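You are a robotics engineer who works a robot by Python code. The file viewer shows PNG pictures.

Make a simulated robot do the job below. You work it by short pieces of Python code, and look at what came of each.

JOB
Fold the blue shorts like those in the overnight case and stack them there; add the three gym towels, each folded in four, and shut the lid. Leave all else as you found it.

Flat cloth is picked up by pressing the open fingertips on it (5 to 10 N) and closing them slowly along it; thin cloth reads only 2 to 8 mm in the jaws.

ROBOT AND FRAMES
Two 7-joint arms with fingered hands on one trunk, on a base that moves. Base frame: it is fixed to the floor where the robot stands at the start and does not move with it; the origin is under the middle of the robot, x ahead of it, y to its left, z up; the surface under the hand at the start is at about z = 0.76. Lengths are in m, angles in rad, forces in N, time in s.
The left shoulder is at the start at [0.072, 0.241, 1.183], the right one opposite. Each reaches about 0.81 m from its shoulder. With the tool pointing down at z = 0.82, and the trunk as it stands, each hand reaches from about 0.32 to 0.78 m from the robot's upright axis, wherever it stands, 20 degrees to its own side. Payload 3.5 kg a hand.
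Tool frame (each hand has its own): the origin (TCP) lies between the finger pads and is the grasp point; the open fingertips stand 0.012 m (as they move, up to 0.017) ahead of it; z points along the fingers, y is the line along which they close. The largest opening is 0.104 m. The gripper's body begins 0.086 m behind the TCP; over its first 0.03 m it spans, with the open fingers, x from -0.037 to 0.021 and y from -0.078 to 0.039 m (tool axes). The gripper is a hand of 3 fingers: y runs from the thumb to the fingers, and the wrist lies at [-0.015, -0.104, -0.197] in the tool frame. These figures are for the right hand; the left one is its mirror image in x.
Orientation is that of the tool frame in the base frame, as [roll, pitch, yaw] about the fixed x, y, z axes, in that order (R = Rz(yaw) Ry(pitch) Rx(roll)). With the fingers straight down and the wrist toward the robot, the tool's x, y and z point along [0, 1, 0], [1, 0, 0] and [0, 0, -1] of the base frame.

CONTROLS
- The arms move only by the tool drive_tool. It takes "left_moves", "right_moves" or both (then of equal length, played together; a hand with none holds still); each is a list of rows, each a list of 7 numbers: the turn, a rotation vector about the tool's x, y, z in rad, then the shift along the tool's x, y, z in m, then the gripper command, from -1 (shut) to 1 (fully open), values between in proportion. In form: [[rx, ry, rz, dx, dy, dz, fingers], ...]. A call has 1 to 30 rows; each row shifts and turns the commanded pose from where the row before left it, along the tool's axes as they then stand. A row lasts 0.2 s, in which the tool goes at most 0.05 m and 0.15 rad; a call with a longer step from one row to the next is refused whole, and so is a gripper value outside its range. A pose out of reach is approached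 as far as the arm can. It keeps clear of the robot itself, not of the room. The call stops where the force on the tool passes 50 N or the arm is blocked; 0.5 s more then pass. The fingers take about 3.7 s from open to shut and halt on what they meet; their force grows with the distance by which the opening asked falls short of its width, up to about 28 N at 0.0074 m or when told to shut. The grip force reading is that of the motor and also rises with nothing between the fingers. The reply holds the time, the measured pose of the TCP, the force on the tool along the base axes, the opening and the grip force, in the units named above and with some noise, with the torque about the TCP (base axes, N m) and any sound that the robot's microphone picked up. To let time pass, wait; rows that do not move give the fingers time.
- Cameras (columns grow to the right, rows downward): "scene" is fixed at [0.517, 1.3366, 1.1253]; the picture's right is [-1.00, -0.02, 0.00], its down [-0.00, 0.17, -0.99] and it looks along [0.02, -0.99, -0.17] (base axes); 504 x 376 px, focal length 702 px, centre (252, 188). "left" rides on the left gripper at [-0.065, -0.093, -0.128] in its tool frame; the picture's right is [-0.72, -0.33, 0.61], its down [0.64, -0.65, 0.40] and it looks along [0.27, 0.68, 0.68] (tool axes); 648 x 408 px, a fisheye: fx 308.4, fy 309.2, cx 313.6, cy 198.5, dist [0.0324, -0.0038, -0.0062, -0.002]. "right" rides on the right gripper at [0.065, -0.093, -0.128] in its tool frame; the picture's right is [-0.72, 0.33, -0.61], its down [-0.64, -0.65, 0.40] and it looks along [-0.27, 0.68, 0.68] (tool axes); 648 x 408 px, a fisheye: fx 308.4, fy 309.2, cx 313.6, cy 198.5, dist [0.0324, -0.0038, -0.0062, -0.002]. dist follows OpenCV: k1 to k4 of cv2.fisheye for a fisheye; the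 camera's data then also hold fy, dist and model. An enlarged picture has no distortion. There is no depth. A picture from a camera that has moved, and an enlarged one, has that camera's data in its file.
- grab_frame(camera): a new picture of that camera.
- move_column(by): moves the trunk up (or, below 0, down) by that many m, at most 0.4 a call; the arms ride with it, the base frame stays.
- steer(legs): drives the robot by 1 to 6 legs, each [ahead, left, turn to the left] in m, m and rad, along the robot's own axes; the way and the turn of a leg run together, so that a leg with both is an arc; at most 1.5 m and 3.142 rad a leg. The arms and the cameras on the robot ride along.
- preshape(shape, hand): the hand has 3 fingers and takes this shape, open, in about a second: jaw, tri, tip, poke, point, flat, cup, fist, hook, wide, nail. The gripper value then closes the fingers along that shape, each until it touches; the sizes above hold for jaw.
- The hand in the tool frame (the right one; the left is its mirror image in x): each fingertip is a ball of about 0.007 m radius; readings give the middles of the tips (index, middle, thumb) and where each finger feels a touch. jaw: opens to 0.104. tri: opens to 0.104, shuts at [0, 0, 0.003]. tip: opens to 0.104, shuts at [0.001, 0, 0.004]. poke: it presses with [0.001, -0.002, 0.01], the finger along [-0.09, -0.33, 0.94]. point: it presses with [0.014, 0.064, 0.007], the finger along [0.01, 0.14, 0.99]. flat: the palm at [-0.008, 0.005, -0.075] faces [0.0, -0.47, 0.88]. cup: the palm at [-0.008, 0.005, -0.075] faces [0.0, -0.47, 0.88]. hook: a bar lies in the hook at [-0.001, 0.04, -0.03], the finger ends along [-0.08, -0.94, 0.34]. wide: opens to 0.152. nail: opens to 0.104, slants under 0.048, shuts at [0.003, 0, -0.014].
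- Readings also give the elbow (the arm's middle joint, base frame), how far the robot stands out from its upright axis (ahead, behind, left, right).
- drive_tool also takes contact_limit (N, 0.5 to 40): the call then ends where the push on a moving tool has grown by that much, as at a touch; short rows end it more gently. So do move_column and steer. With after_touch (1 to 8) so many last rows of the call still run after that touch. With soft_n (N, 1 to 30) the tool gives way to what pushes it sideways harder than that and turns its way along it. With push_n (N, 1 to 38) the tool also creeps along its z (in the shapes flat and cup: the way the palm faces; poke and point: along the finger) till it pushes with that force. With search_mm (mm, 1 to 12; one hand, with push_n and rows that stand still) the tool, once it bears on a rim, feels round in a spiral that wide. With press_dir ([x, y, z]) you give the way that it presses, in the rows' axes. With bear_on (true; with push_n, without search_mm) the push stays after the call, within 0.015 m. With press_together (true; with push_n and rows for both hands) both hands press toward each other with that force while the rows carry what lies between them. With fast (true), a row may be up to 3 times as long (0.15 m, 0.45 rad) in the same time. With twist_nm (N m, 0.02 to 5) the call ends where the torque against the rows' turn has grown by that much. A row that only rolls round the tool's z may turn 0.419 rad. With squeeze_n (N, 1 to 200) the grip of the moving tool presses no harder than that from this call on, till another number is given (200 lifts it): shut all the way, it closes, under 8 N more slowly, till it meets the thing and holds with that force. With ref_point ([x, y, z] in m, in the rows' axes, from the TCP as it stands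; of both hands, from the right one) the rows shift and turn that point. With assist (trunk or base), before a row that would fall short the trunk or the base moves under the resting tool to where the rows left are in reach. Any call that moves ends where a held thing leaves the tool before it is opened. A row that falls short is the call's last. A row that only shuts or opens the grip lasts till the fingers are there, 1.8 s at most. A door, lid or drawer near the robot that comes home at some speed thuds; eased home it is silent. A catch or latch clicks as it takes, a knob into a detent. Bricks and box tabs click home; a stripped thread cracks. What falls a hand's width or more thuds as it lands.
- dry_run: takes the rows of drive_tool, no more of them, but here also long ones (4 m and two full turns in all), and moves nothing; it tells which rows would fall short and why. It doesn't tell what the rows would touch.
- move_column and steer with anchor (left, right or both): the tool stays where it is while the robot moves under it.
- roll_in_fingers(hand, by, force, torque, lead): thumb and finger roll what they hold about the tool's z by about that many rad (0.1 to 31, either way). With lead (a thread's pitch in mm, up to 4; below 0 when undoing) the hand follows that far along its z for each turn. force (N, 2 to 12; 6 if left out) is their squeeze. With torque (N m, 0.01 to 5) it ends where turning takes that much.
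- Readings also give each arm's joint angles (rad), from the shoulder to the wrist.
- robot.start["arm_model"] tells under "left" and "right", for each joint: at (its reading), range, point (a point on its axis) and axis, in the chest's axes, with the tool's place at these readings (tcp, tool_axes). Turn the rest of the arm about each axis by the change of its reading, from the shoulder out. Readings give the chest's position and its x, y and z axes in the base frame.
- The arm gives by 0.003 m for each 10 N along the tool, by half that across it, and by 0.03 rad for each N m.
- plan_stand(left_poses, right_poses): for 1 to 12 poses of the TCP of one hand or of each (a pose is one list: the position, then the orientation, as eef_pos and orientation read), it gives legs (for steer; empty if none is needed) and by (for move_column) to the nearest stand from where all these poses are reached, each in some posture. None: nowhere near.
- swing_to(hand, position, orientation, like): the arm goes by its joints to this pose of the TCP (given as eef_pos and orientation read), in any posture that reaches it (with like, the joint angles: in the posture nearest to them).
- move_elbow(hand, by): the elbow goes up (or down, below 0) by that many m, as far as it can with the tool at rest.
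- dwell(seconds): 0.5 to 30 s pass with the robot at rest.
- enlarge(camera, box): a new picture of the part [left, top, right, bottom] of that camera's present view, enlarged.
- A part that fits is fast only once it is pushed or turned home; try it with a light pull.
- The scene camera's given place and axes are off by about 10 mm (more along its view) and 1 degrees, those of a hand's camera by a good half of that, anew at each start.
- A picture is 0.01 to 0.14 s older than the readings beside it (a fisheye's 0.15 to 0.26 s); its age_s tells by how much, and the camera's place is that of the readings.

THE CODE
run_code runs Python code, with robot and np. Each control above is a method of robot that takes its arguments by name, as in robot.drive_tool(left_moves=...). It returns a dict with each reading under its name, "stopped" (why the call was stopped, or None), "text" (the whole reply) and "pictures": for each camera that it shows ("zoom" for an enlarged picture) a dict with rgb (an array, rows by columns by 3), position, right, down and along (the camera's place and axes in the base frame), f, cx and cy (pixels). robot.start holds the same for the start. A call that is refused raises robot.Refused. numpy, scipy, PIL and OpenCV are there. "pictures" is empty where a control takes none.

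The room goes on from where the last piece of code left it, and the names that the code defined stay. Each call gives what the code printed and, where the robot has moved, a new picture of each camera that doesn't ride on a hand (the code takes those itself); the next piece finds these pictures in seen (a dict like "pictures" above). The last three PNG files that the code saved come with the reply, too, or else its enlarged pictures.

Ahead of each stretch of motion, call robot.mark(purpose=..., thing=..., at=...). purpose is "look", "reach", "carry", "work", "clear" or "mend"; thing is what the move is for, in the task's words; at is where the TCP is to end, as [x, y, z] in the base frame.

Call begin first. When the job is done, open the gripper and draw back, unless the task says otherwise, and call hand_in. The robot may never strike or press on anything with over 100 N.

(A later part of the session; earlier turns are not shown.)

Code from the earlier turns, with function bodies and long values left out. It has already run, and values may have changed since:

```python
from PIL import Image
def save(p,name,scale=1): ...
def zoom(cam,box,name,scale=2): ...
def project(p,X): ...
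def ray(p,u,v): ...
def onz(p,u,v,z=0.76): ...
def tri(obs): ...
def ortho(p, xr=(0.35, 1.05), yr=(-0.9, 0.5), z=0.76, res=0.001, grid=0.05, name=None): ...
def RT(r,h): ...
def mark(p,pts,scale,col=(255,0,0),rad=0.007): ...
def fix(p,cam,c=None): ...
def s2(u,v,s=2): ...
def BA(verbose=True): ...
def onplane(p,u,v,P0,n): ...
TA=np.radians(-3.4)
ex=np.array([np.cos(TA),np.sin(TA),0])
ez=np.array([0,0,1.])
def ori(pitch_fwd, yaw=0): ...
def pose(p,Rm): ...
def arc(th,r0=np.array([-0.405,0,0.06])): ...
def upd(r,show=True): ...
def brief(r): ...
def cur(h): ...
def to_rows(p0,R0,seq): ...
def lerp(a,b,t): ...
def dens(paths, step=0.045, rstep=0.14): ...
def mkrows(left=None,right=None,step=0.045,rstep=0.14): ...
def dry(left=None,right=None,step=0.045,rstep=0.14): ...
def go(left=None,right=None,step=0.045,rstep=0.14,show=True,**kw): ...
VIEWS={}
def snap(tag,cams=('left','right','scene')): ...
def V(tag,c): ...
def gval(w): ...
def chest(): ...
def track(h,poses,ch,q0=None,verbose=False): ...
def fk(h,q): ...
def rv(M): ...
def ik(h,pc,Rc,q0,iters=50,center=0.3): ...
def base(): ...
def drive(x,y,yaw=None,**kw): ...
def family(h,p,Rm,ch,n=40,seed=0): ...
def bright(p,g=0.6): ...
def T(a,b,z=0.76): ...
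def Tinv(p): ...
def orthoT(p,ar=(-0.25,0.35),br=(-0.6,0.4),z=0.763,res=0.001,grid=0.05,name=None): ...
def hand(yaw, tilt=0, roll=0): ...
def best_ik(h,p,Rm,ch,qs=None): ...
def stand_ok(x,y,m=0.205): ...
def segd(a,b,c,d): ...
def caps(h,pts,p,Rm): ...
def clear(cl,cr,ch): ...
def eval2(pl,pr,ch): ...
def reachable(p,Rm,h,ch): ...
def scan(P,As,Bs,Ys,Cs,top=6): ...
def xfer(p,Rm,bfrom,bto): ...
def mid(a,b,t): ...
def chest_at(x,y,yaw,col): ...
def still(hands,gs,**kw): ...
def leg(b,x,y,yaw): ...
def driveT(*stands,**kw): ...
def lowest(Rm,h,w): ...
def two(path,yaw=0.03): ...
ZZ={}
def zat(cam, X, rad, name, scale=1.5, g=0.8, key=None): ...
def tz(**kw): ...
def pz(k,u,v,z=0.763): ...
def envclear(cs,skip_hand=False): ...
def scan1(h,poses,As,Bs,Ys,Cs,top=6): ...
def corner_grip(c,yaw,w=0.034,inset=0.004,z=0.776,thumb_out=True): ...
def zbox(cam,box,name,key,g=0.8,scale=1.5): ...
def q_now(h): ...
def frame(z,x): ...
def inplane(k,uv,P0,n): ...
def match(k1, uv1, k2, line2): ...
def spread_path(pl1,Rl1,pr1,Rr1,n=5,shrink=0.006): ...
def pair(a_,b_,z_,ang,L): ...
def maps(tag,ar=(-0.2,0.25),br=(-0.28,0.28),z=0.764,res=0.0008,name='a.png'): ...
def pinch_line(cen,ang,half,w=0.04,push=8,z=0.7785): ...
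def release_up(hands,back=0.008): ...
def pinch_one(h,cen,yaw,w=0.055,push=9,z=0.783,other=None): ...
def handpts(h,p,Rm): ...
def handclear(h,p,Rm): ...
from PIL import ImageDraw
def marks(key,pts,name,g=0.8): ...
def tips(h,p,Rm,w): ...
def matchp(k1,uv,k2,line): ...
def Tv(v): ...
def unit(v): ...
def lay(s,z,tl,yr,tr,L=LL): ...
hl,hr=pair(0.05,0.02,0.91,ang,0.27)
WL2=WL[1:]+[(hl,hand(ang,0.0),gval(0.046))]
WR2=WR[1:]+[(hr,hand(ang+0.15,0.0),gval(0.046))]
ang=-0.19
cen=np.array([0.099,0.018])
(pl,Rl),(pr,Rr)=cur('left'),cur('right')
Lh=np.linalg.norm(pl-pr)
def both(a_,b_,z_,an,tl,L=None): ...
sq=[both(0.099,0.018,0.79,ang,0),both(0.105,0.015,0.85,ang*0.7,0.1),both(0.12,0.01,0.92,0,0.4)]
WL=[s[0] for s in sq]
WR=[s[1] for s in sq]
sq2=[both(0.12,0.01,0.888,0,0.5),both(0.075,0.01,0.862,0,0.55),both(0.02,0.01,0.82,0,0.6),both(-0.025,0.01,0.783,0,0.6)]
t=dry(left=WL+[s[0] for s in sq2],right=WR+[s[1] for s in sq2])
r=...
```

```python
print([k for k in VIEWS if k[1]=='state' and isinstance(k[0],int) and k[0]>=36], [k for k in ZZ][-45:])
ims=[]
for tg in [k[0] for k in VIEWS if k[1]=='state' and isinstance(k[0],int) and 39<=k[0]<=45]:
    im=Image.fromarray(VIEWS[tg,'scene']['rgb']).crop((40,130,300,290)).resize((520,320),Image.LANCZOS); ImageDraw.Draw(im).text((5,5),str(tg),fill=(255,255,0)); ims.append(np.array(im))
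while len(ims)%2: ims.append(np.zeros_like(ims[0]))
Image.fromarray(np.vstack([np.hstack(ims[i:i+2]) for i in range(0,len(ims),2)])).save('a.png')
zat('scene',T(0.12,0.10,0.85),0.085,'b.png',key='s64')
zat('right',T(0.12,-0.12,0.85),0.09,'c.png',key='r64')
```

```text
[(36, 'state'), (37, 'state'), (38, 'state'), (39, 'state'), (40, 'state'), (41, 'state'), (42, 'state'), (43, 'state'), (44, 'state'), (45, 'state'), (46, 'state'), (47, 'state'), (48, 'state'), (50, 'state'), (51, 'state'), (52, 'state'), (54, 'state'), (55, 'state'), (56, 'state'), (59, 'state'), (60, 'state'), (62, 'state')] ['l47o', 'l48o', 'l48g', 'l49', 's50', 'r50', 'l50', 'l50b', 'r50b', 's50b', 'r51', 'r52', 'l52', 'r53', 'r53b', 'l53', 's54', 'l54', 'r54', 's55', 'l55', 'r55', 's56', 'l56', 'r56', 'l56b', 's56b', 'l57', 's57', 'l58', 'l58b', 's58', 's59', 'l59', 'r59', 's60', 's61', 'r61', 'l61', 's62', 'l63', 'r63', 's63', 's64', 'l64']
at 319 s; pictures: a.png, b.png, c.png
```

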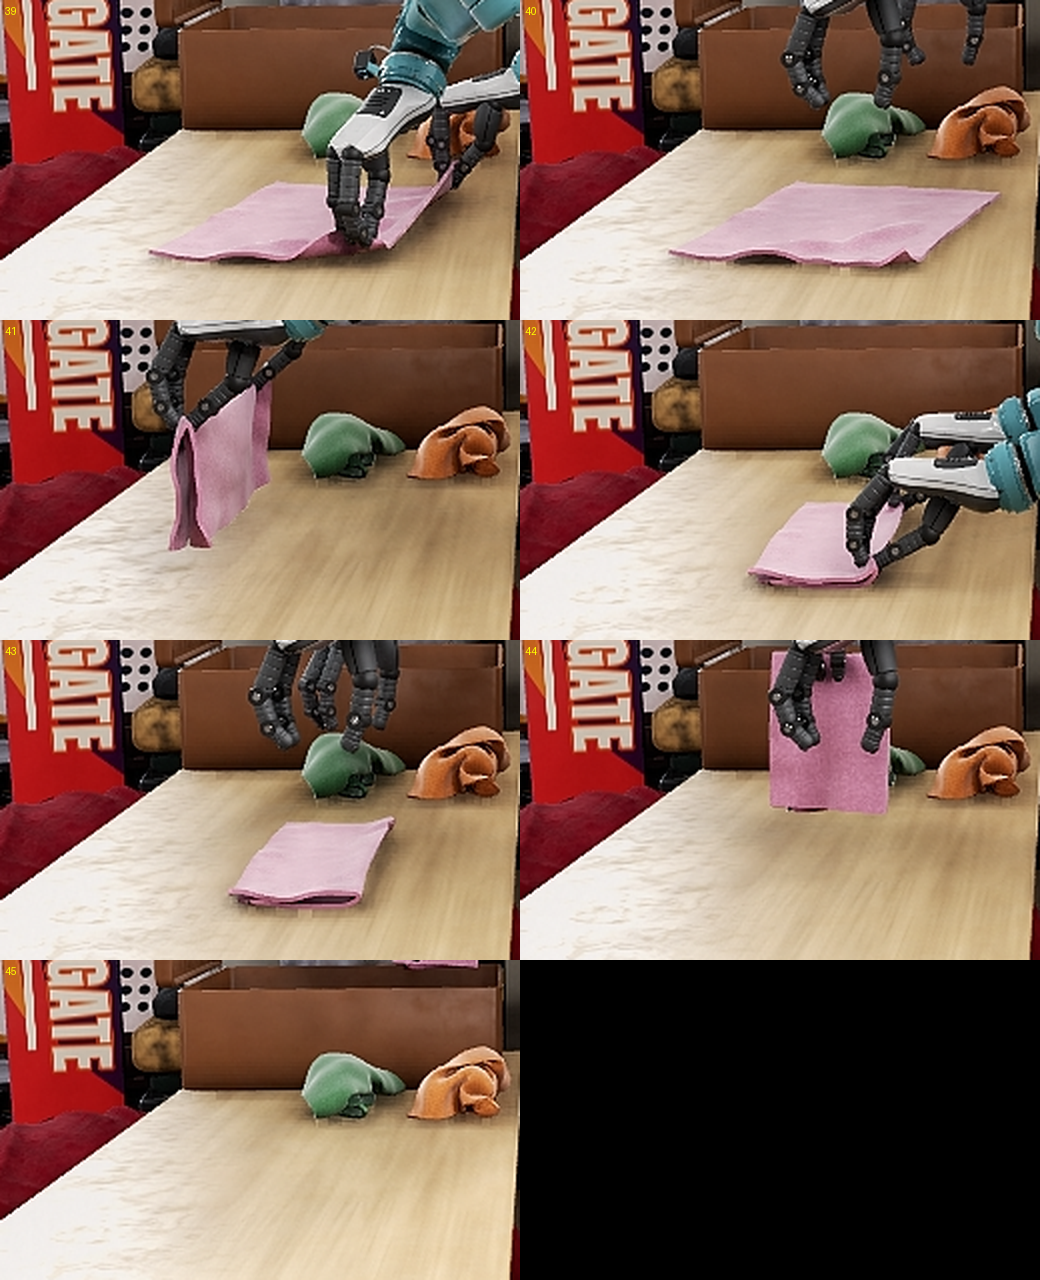

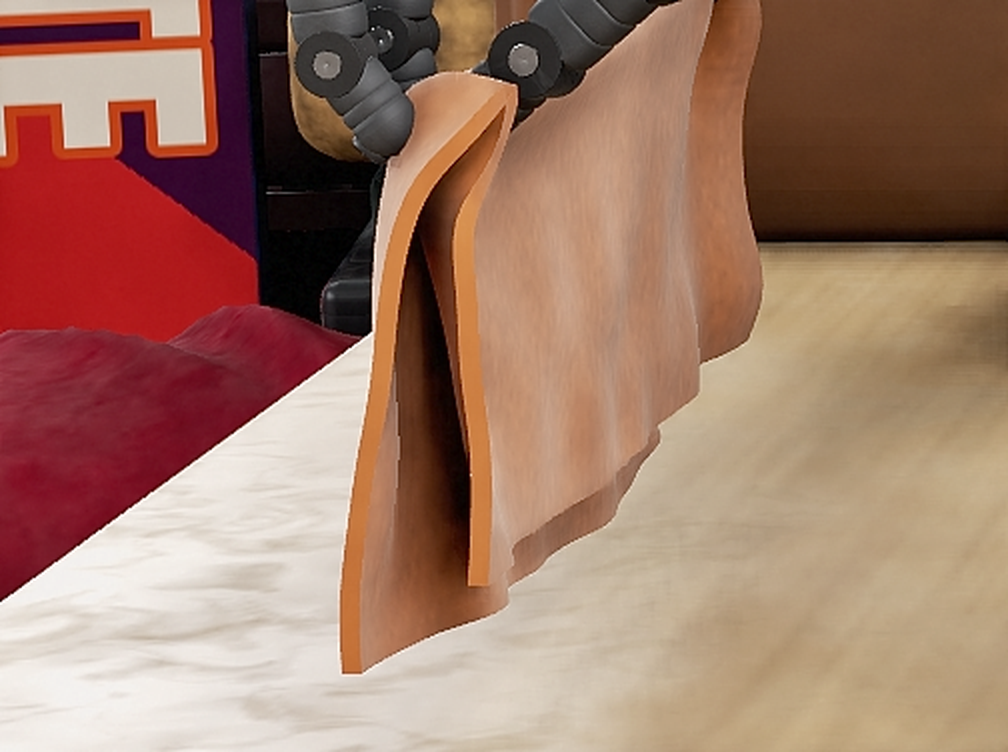

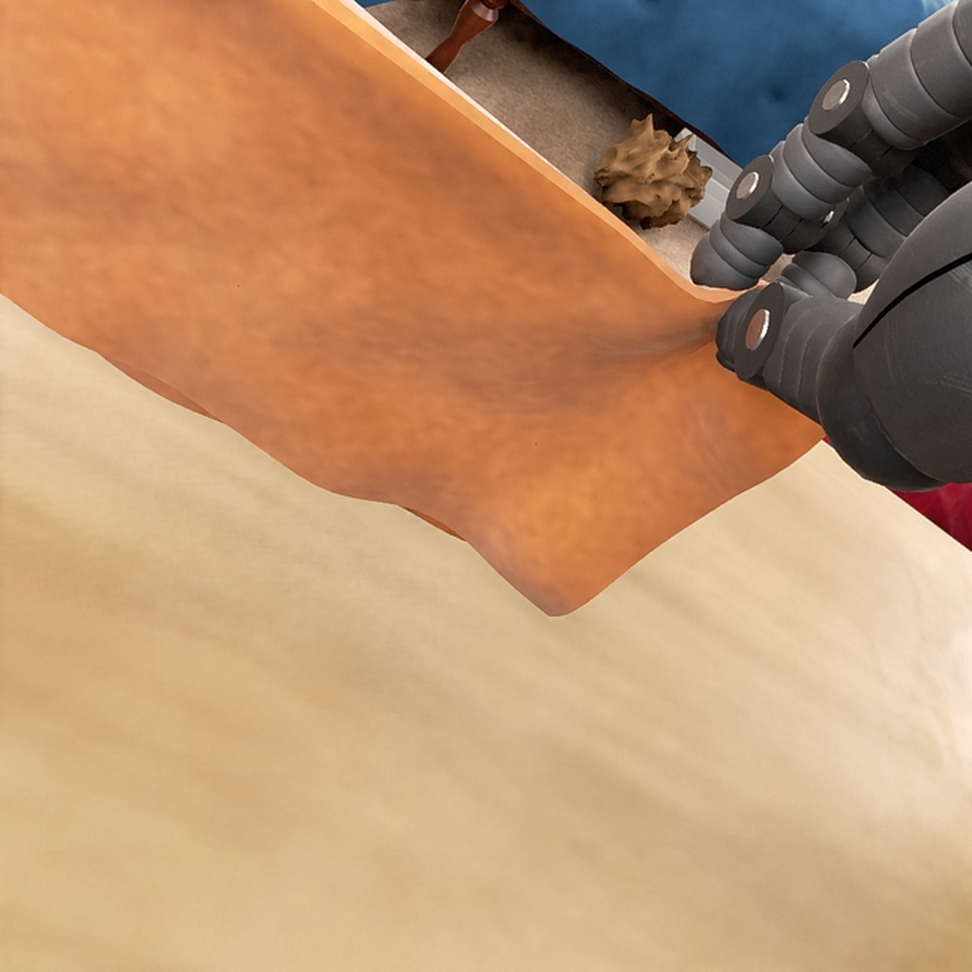

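```python
sq2=[both(0.05,0.01,0.915,0,0.1),both(0.0,0.01,0.90,0,-0.1),both(0.0,0.01,0.882,0,-0.15),both(0.05,0.01,0.873,0,-0.2),both(0.095,0.01,0.85,0,-0.25),both(0.135,0.01,0.818,0,-0.25),both(0.165,0.01,0.792,0,-0.25)]
WL=[s[0] for s in sq2]; WR=[s[1] for s in sq2]
t=dry(left=WL,right=WR)
if t.startswith('every'):
    robot.mark(purpose='work',thing='orange gym towel',at=list(WL[-1][0]))
    r=go(left=WL,right=WR,step=[0.025,0.02,0.01,0.017,0.018,0.018,0.014])
    zat('scene',T(0.11,0.10,0.79),0.085,'a.png',key='s65')
    snap(65); maps(65,ar=(-0.05,0.25),z=0.768,name='b.png')
```

```text
13 rows: every row is in reach
left fingertips at the last pose, as now bent (base frame): [[0.838, 0.06, 0.785], [0.841, 0.08, 0.786], [0.827, 0.067, 0.791]]
right fingertips at the last pose, as now bent (base frame): [[0.821, -0.171, 0.787], [0.822, -0.19, 0.785], [0.813, -0.181, 0.791]]
t=323.4 stopped=None
 l p=[0.8304, 0.0692, 0.7918] o=[-2.894, 0.002, 1.512] F=[-0.2, -1.9, 0.3] w=0.0046 g=28.5 q=[1.36, 0.37, -1.25, 1.11, 0.9, -1.24, 0.73]
 r p=[0.8144, -0.1776, 0.7911] o=[-2.894, 0.0, 1.51] F=[-0.2, 0.8, -0.2] w=0.0020 g=27.8 q=[1.36, 0.23, -1.24, 1.04, 0.83, -1.28, 0.8]
 left joints allow a turn about the tool's z of: [0.873, -0.873] | right joints allow a turn about the tool's z of: [0.698, -0.873]
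at 323 s; pictures: scene, a.png, b.png
```

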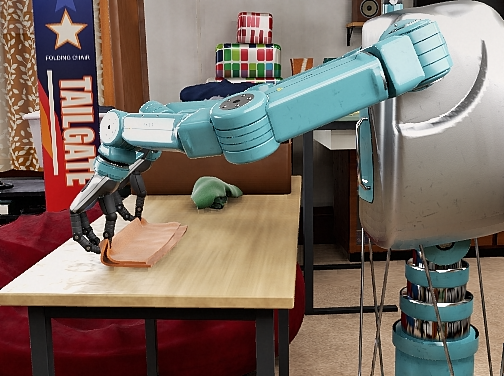

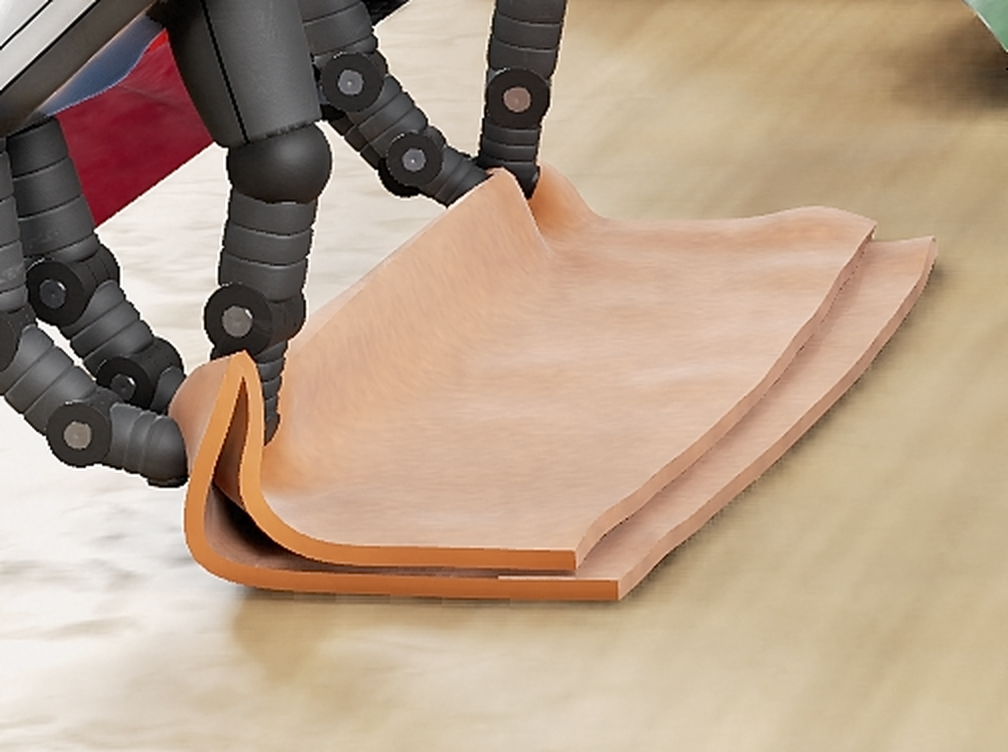

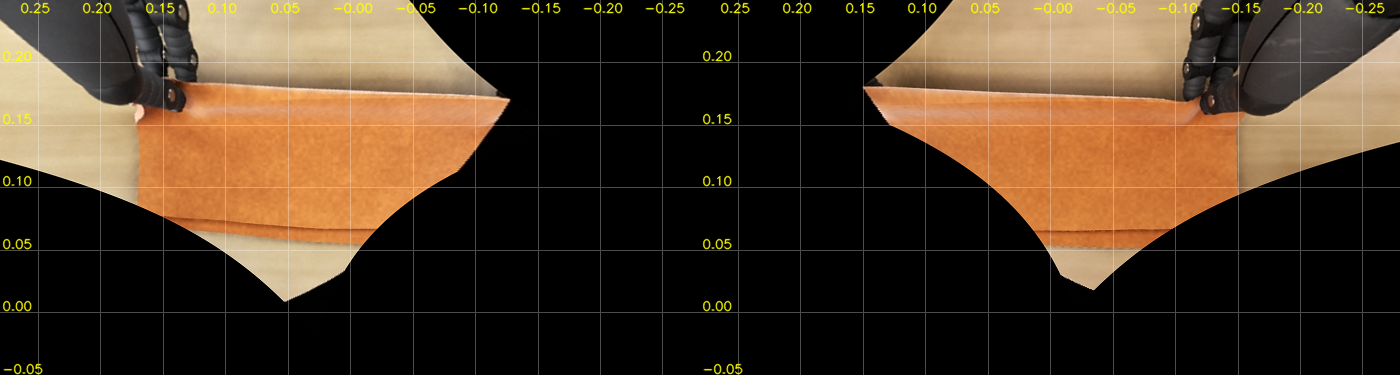

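```python
W={}
for h in('left','right'):
    p,Rm=cur(h)
    W[h]=[(p-0.008*ez-0.003*ex,),(p-0.008*ez+0.001*ex,None,gval(0.016)),(p-0.006*ez+0.012*ex,hand(0,-0.15),gval(0.03)),(p+0.002*ez+0.032*ex,hand(0,-0.05),gval(0.036)),(p+0.04*ez+0.03*ex,hand(0,0.05),gval(0.04))]
W['left'].append((T(0.08,0.2,0.93),hand(-0.3,0.0),gval(0.039)))
W['right'].append((T(0.10,-0.08,0.90),hand(0.8,0.0),gval(0.055)))
t=dry(**W)
if t.startswith('every'):
    robot.mark(purpose='clear',thing='orange gym towel',at=list(W['right'][-1][0]))
    go(**W,step=[0.006,0.004,0.007,0.011,0.025,0.04])
    zat('scene',T(0.12,0.06,0.78),0.1,'a.png',key='s66')
    snap(66); maps(66,ar=(-0.05,0.27),z=0.768,name='b.png')
```

```text
11 rows: every row is in reach
left fingertips at the last pose, as now bent (base frame): [[0.755, 0.128, 0.926], [0.762, 0.147, 0.927], [0.745, 0.139, 0.929]]
right fingertips at the last pose, as now bent (base frame): [[0.753, -0.13, 0.898], [0.768, -0.142, 0.897], [0.755, -0.144, 0.9]]
t=326.9 stopped=None
 l p=[0.7489, 0.1403, 0.9299] o=[3.14, -0.003, 1.208] F=[0.3, -0.6, -0.4] w=0.0394 g=0.0 q=[1.41, 0.94, -1.14, 1.94, 1.04, -1.25, 0.66]
 r p=[0.7529, -0.1403, 0.901] o=[3.14, -0.002, 2.316] F=[1.3, -0.7, 0.4] w=0.0535 g=0.0 q=[1.45, 0.53, -1.25, 1.63, 1.16, -1.11, 0.26]
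 left joints allow a turn about the tool's z of: [2.967, -2.793] | right joints allow a turn about the tool's z of: [2.618, -1.396]
at 327 s; pictures: scene, a.png, b.png
```

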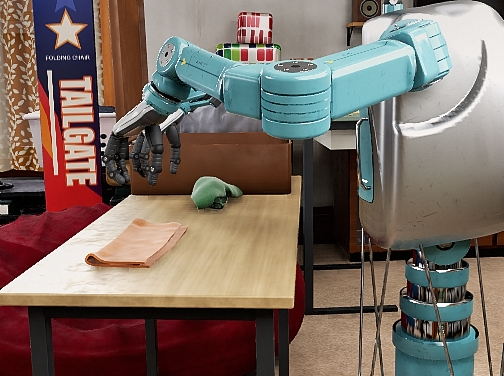

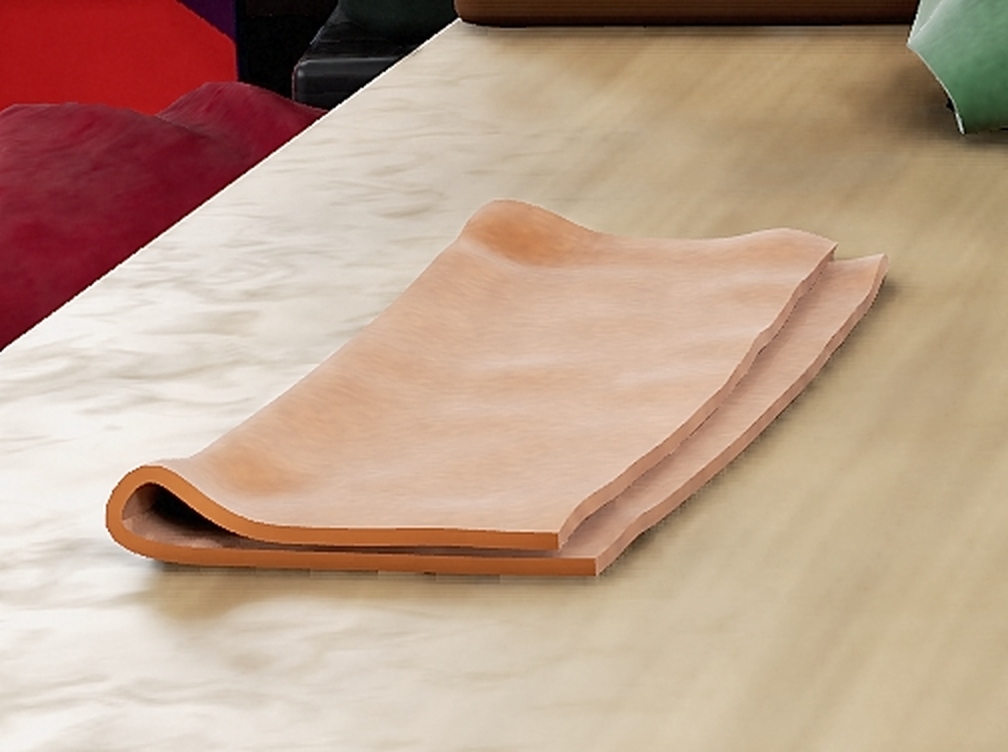

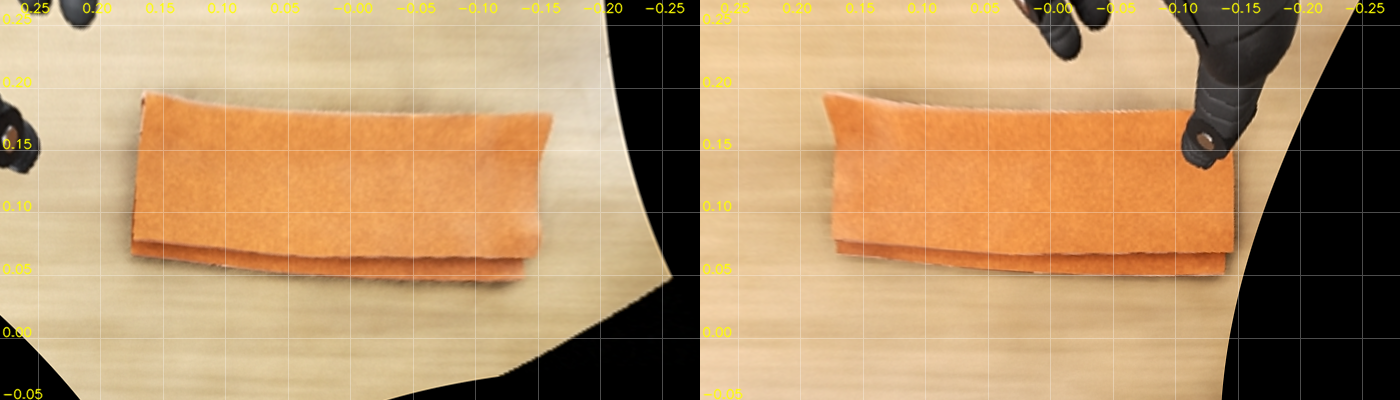

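```python
cen=(0.116,0.0135); yw=np.pi/2-0.04
G=T(cen[0],cen[1],0.783)
t=dry(right=[(G+0.045*ez,hand(yw),gval(0.055)),(G-0.008*ez,)])
if t.startswith('every'):
    robot.mark(purpose='reach',thing='orange gym towel',at=list(G))
    r=pinch_one('right',cen,yw)
    print([x for x in r['text'].split('\n') if 'right_fingertips' in x])
    zat('right',cur('right')[0],0.07,'a.png',key='r67')
    snap(67); maps(67,ar=(-0.05,0.27),z=0.768,name='b.png')
```

```text
8 rows: every row is in reach
right fingertips at the last pose, as now bent (base frame): [[0.771, -0.014, 0.77], [0.788, -0.014, 0.77], [0.771, -0.083, 0.772]]
t=330.0 stopped=None
 l p=[0.7487, 0.1403, 0.9302] o=[3.142, -0.003, 1.208] F=[0.2, -0.2, -0.2] w=0.0394 g=0.1 q=[1.41, 0.94, -1.14, 1.94, 1.04, -1.25, 0.66]
 r p=[0.7734, -0.0474, 0.7764] o=[3.136, 0.002, 3.04] F=[-0.4, -0.5, 8.2] w=0.0543 g=0.0 q=[1.34, 0.01, -1.19, 0.69, 1.58, -1.09, -1.07]
 right joints allow a turn about the tool's z of: [2.443, 0.0]
t=334.1 stopped=None
 l p=[0.7489, 0.1403, 0.9302] o=[3.142, -0.003, 1.208] F=[0.1, 0.0, -0.3] w=0.0394 g=0.1 q=[1.41, 0.94, -1.14, 1.94, 1.04, -1.25, 0.66]
 r p=[0.7745, -0.047, 0.7756] o=[3.136, -0.002, 3.04] F=[1.4, 0.9, 9.5] w=0.0108 g=28.2 q=[1.34, 0.0, -1.19, 0.67, 1.58, -1.09, -1.08]
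 right joints allow a turn about the tool's z of: [2.443, 0.0]
['right_fingertips: [[0.0138, 0.0097, 0.003], [-0.011, 0.0126, 0.0028], [0.0026, -0.0062, 0.0002]]']
at 335 s; pictures: scene, a.png, b.png
```

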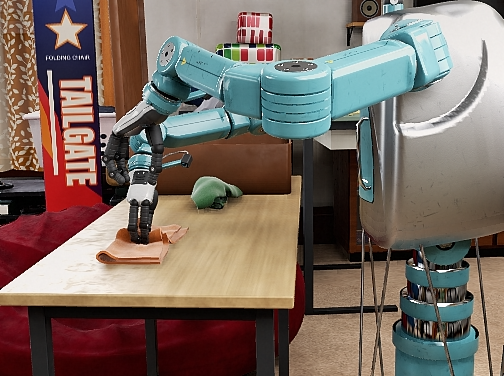

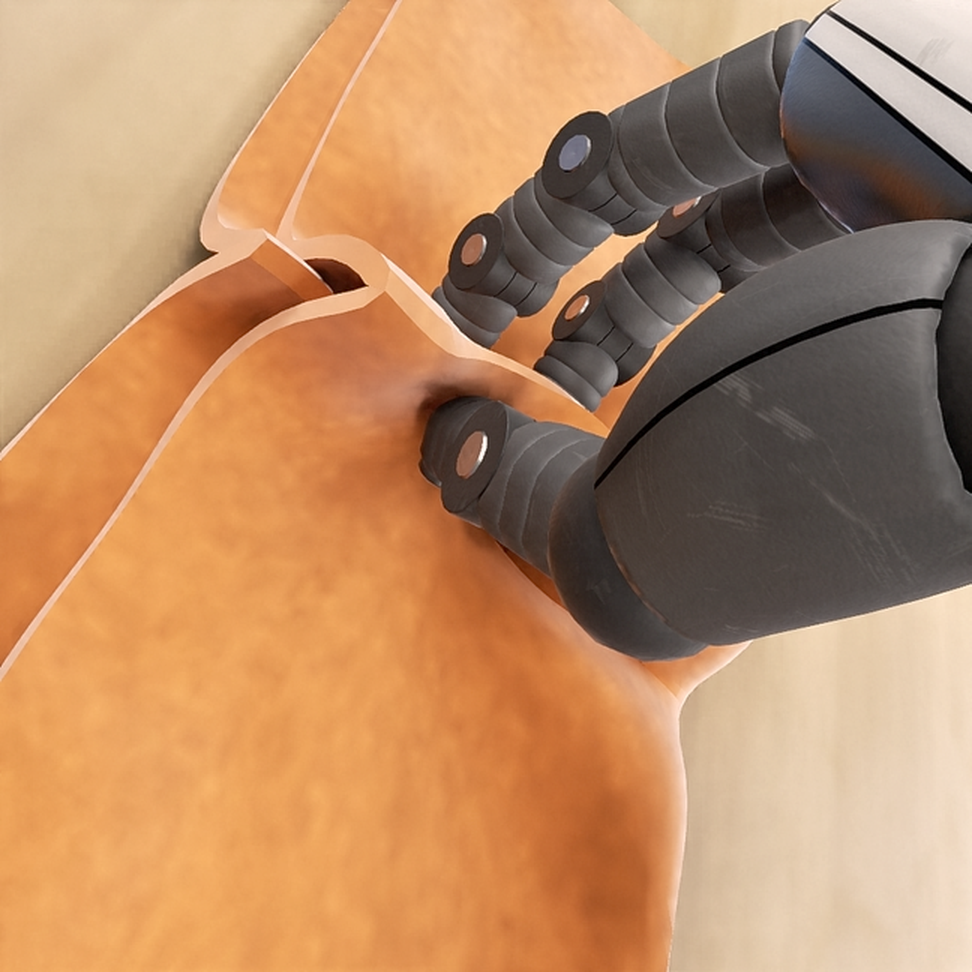

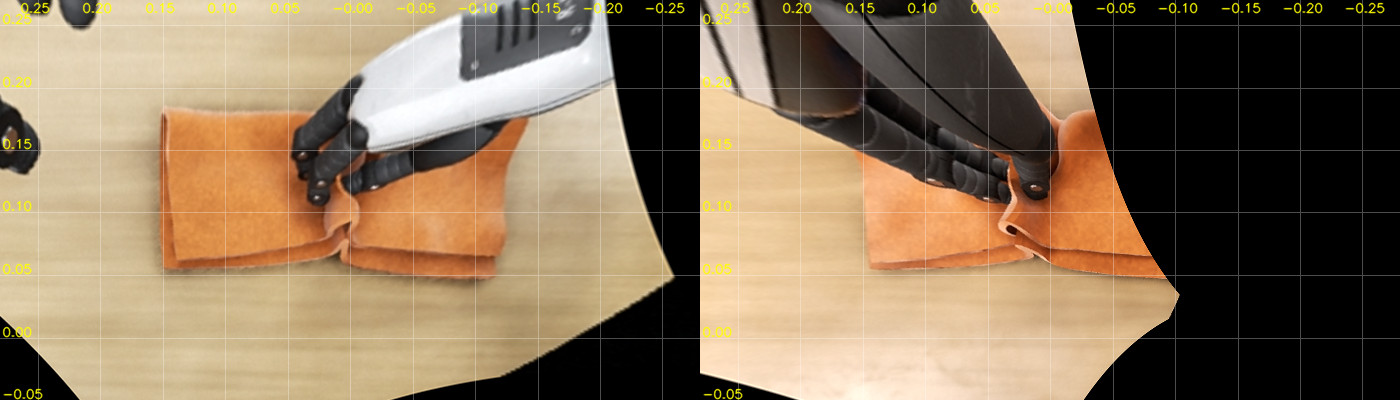

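```python
p,Rm=cur('right')
WR=[(p+0.02*ez,),(T(0.10,0.005,0.86),hand(np.pi/2,0.05)),(T(0.04,-0.04,0.95),hand(np.pi/2,0.2))]
WL=[(None,),(T(0.05,0.22,0.93),hand(-0.45,0.05)),(T(0.0,0.24,0.92),hand(-0.7,0.15))]
t=dry(right=WR,left=WL)
if t.startswith('every'):
    robot.mark(purpose='work',thing='orange gym towel',at=list(WR[-1][0]))
    r=go(right=WR,left=WL,step=[0.008,0.016,0.025])
    p=cur('right')[0]
    zat('scene',p-0.07*ez,0.11,'a.png',key='s68')
    zat('left',p-0.07*ez,0.12,'b.png',key='l68')
    zat('right',p-0.05*ez,0.1,'c.png',key='r68')
```

```text
6 rows: every row is in reach
left fingertips at the last pose, as now bent (base frame): [[0.687, 0.162, 0.92], [0.698, 0.174, 0.92], [0.651, 0.204, 0.913]]
right fingertips at the last pose, as now bent (base frame): [[0.691, -0.084, 0.945], [0.707, -0.086, 0.946], [0.694, -0.101, 0.945]]
t=338.0 stopped=None
 l p=[0.6711, 0.1849, 0.9198] o=[2.997, 0.0, 0.813] F=[-0.5, 0.2, -0.5] w=0.0394 g=0.1 q=[1.22, 1.36, -1.09, 2.17, 1.38, -0.8, 0.11]
 r p=[0.6935, -0.0962, 0.9452] o=[2.953, 0.0, 3.079] F=[-0.1, -1.1, -0.4] w=0.0029 g=27.6 q=[1.36, 0.48, -1.02, 1.58, 1.69, -1.22, -0.64]
 left joints allow a turn about the tool's z of: [3.316, -2.443] | right joints allow a turn about the tool's z of: [3.491, -2.269]
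at 339 s; pictures: scene, a.png, b.png, c.png
```

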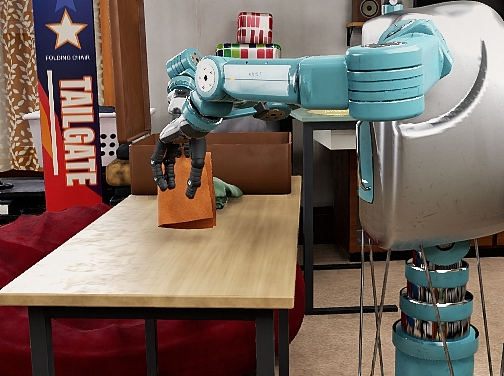

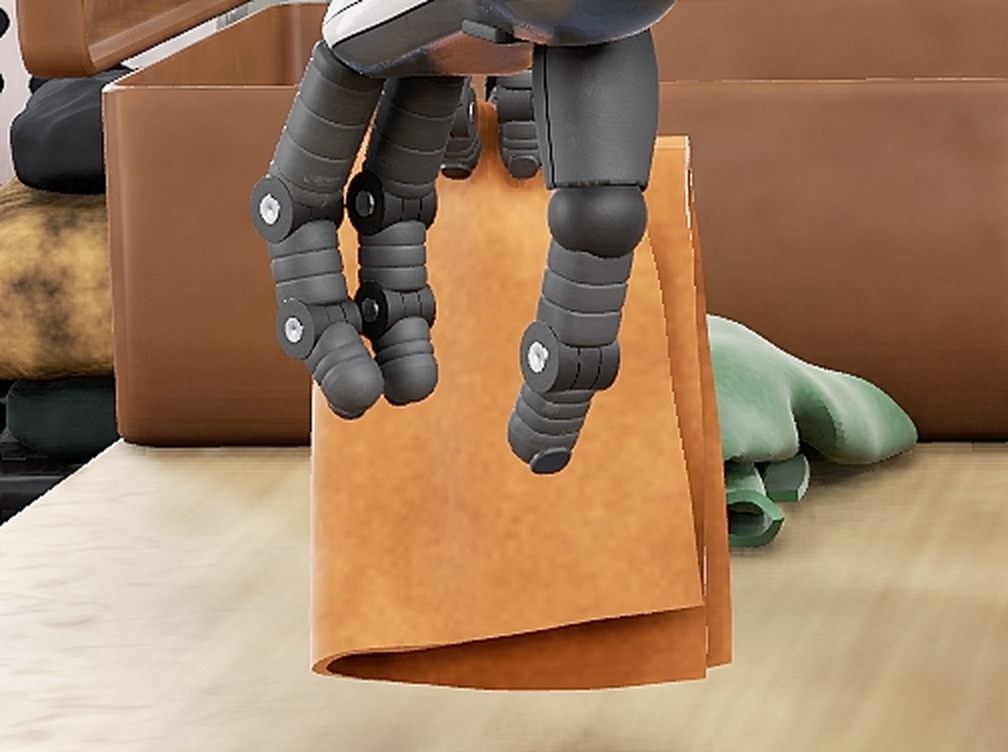

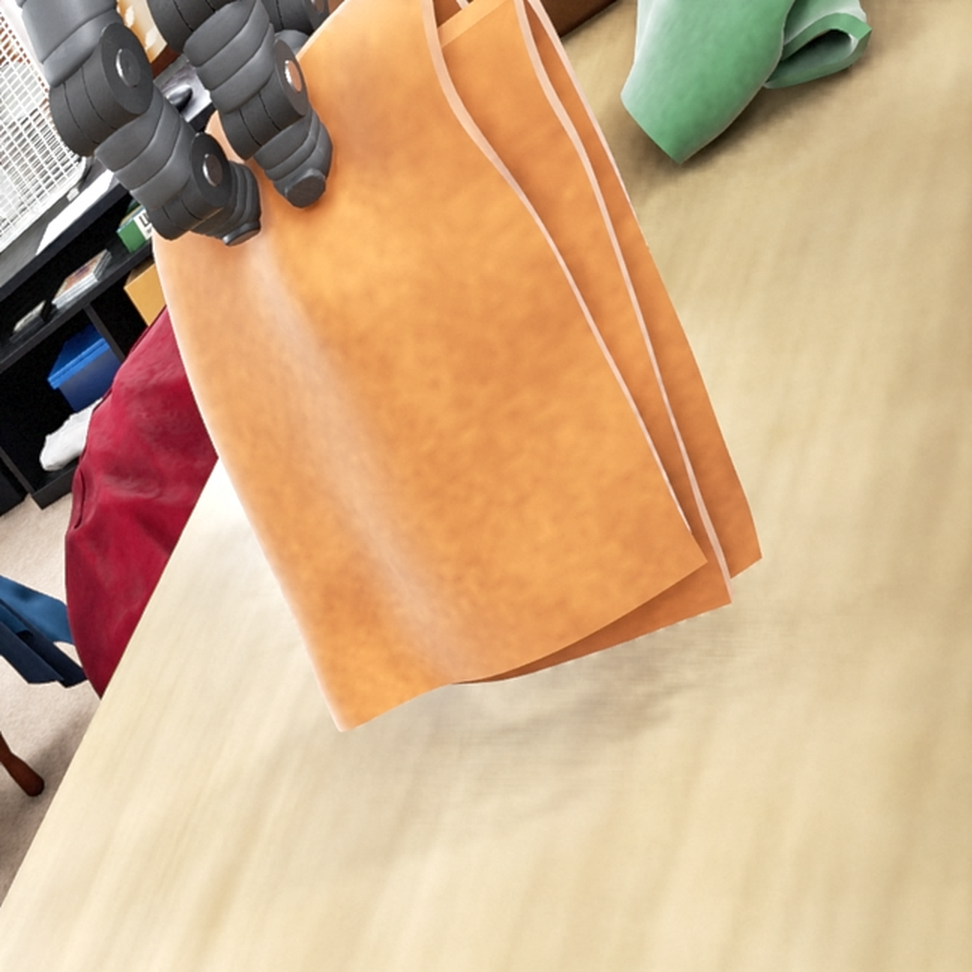

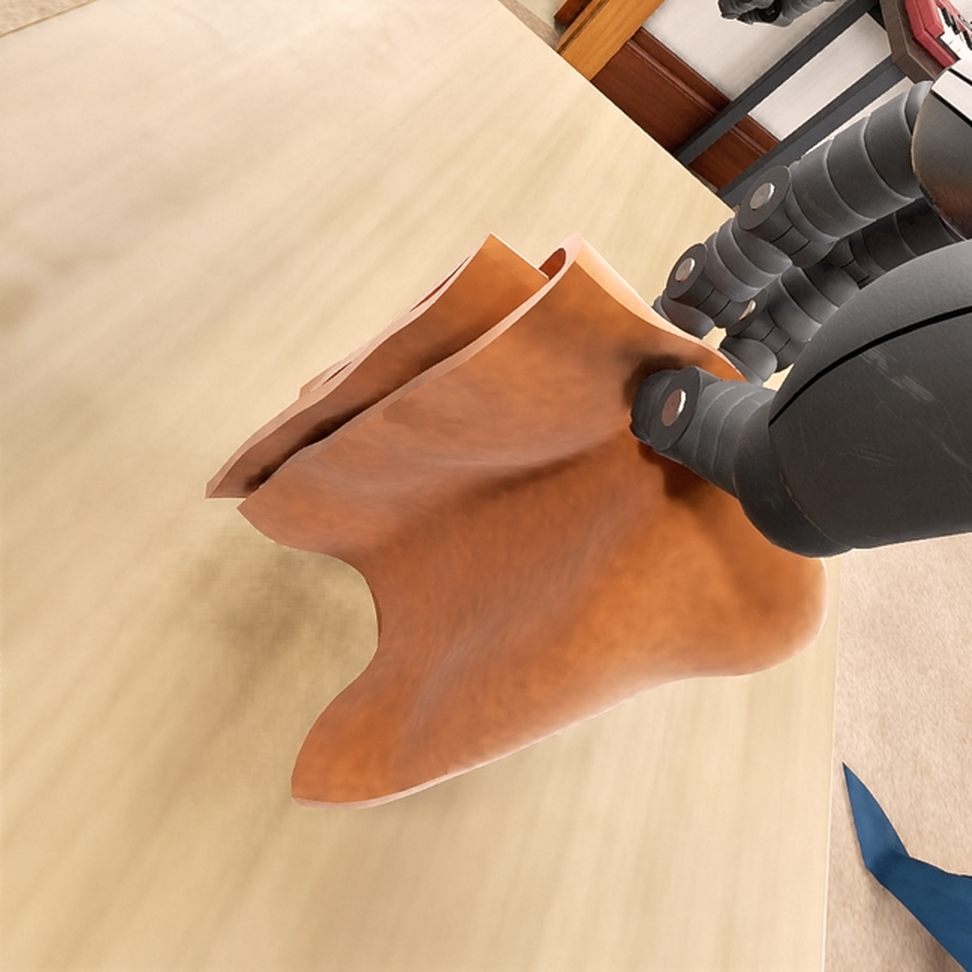

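```python
p=Tinv(cur('right')[0]); print(p)
for nm,kw in dict(outF=dict(s68=(703,605),l68=(707,562)),inF=dict(s68=(706,678),l68=(731,603)),inT=dict(s68=(732,662),l68=(762,557),r68=(207,497)),foldF=dict(s68=(313,667),l68=(340,730)),innerridge=dict(s68=(690,138),r68=(492,236))).items():
    X,e=tz(**kw); print(nm,(X-p).round(3),e)
print('foldT',pz('r68',295,800,0.80)-p,'outT',pz('r68',238,507,0.81)-p,'ridgefold',pz('r68',822,590,0.94)-p)
zat('right',cur('right')[0]-0.05*ez,0.1,'c.png',key='r68b')
for b_,z_,tl in [(-0.80,1.0,0),(-0.81,0.955,-0.1),(-0.76,0.935,-0.15),(-0.70,0.885,-0.2),(-0.66,0.83,-0.2)]:
    P=T(-0.089,b_,z_); Rm=hand(np.pi/2,tl); ch=chest_at(*T(-0.475,-0.50)[:2],TA,0.05); bb=best_ik('right',P,Rm,ch,qs=[[1,1.1,-1.3,1.6,2,-1.1,-1.3]]); print(b_,z_,handclear('right',P,Rm),round(bb[0],2),bb[1].round(2))
```

```text
[ 0.0389 -0.0396  0.9452]
outF [-0.059  0.021 -0.133] 0.0006
inF [-0.057  0.011 -0.157] 0.0001
inT [-0.061 -0.008 -0.158] 0.0018
foldF [ 0.054  0.032 -0.149] 0.0007
innerridge [-0.055 -0.     0.   ] 0.0003
foldT [ 0.0065 -0.063  -0.1452] outT [-0.0524 -0.015  -0.1352] ridgefold [ 0.0516 -0.0177 -0.0052]
-0.8 1.0 (np.float64(0.138), 8) 0.57 [ 1.18  1.36 -1.12  1.95  2.03 -1.24 -1.1 ]
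-0.81 0.955 (np.float64(0.097), 8) 0.57 [ 1.15  1.33 -1.19  1.94  1.88 -1.19 -1.09]
-0.76 0.935 (np.float64(0.08), 8) 0.5 [ 1.17  1.2  -1.26  2.02  1.71 -1.15 -0.87]
-0.7 0.885 (np.float64(0.053), 8) 0.51 [ 1.14  1.   -1.37  2.    1.47 -1.09 -0.66]
-0.66 0.83 (np.float64(0.03), 7) 0.62 [ 1.07  0.85 -1.44  1.9   1.33 -1.   -0.6 ]
at 340 s; pictures: c.png
```

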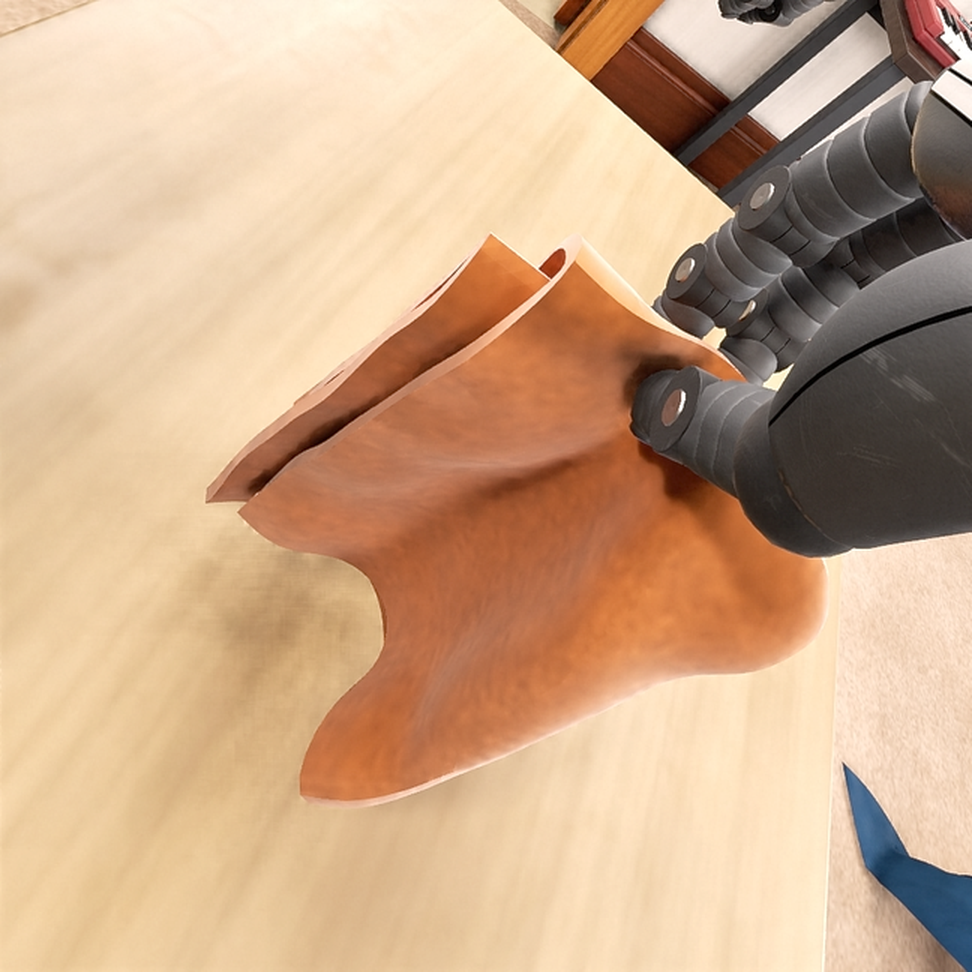

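```python
print(tz(r47=(590,768),r54=(706,447)),tz(r47=(272,570),r54=(694,549)),tz(r47=(460,294),r54=(590,527)))
robot.mark(purpose='carry',thing='orange gym towel',at=list(T(-0.087,-0.652,0.83)))
upd(robot.move_column(by=0.10))
WR=[(T(-0.03,-0.15,1.085),hand(np.pi/2,0.1)),(T(-0.085,-0.24,1.095),hand(np.pi/2,0.0))]
WL=[(T(-0.03,0.23,1.0),hand(-0.9,0.1)),(T(-0.05,0.22,0.98),hand(-1.1,0.05))]
t=dry(right=WR,left=WL)
if t.startswith('every'):
    go(right=WR,left=WL,step=0.03)
    driveT((-0.475,-0.50,0))
    snap(69)
    zat('right',T(-0.087,-0.72,0.9),0.2,'a.png',key='r69')
    zat('left',T(-0.087,-0.72,0.93),0.18,'b.png',key='l69')
    zat('left',T(0.04,-0.43,0.78),0.14,'c.png',key='l69g')
```

```text
(array([-0.0239, -0.8031,  0.7851]), 0.0014) (array([-0.1447, -0.8025,  0.7975]), 0.0027) (array([-0.1519, -0.6431,  0.7921]), 0.0067)
t=342.3 stopped=None
 l p=[0.6718, 0.1851, 1.0188] o=[2.991, -0.003, 0.814] F=[0.1, -0.1, -0.1] w=0.0394 g=0.0 q=[0.86, 1.2, -0.73, 2.06, 1.34, -0.95, 0.02]
 r p=[0.6946, -0.0963, 1.0445] o=[2.953, -0.003, 3.078] F=[0.4, -1.0, -0.8] w=0.0029 g=28.0 q=[1.17, 0.31, -0.75, 1.4, 1.5, -1.44, -0.74]
7 rows: every row is in reach
left fingertips at the last pose, as now bent (base frame): [[0.624, 0.141, 0.979], [0.64, 0.148, 0.979], [0.608, 0.194, 0.977]]
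right fingertips at the last pose, as now bent (base frame): [[0.55, -0.278, 1.09], [0.569, -0.28, 1.091], [0.555, -0.293, 1.093]]
t=344.7 stopped=None
 l p=[0.6196, 0.1681, 0.9811] o=[3.088, 0.002, 0.412] F=[0.0, -0.1, 0.2] w=0.0394 g=0.0 q=[0.83, 1.17, -0.77, 2.04, 1.58, -1.05, -0.44]
 r p=[0.557, -0.2892, 1.0948] o=[3.136, 0.005, 3.084] F=[0.1, 0.3, -1.0] w=0.0029 g=27.9 q=[1.0, 0.91, -0.46, 2.0, 1.82, -1.69, -0.6]
 left joints allow a turn about the tool's z of: [2.967, -2.793] | right joints allow a turn about the tool's z of: [3.665, -2.618]
t=347.9 stopped=None
 l p=[0.592, -0.3079, 0.9813] o=[3.087, 0.002, 0.405] F=[-0.1, -0.9, -0.2] w=0.0394 g=0.0 q=[0.83, 1.17, -0.77, 2.04, 1.58, -1.05, -0.44]
 r p=[0.5256, -0.7644, 1.0954] o=[3.136, 0.003, 3.075] F=[0.6, -0.8, -0.5] w=0.0029 g=28.3 q=[1.0, 0.91, -0.46, 2.0, 1.82, -1.69, -0.6]
 base T [-0.4793 -0.4938] -0.008658805432192801 hands T [-0.0499 -0.2569  0.9813] [-0.0891 -0.7165  1.0954]
at 350 s; pictures: scene, a.png, b.png, c.png
```

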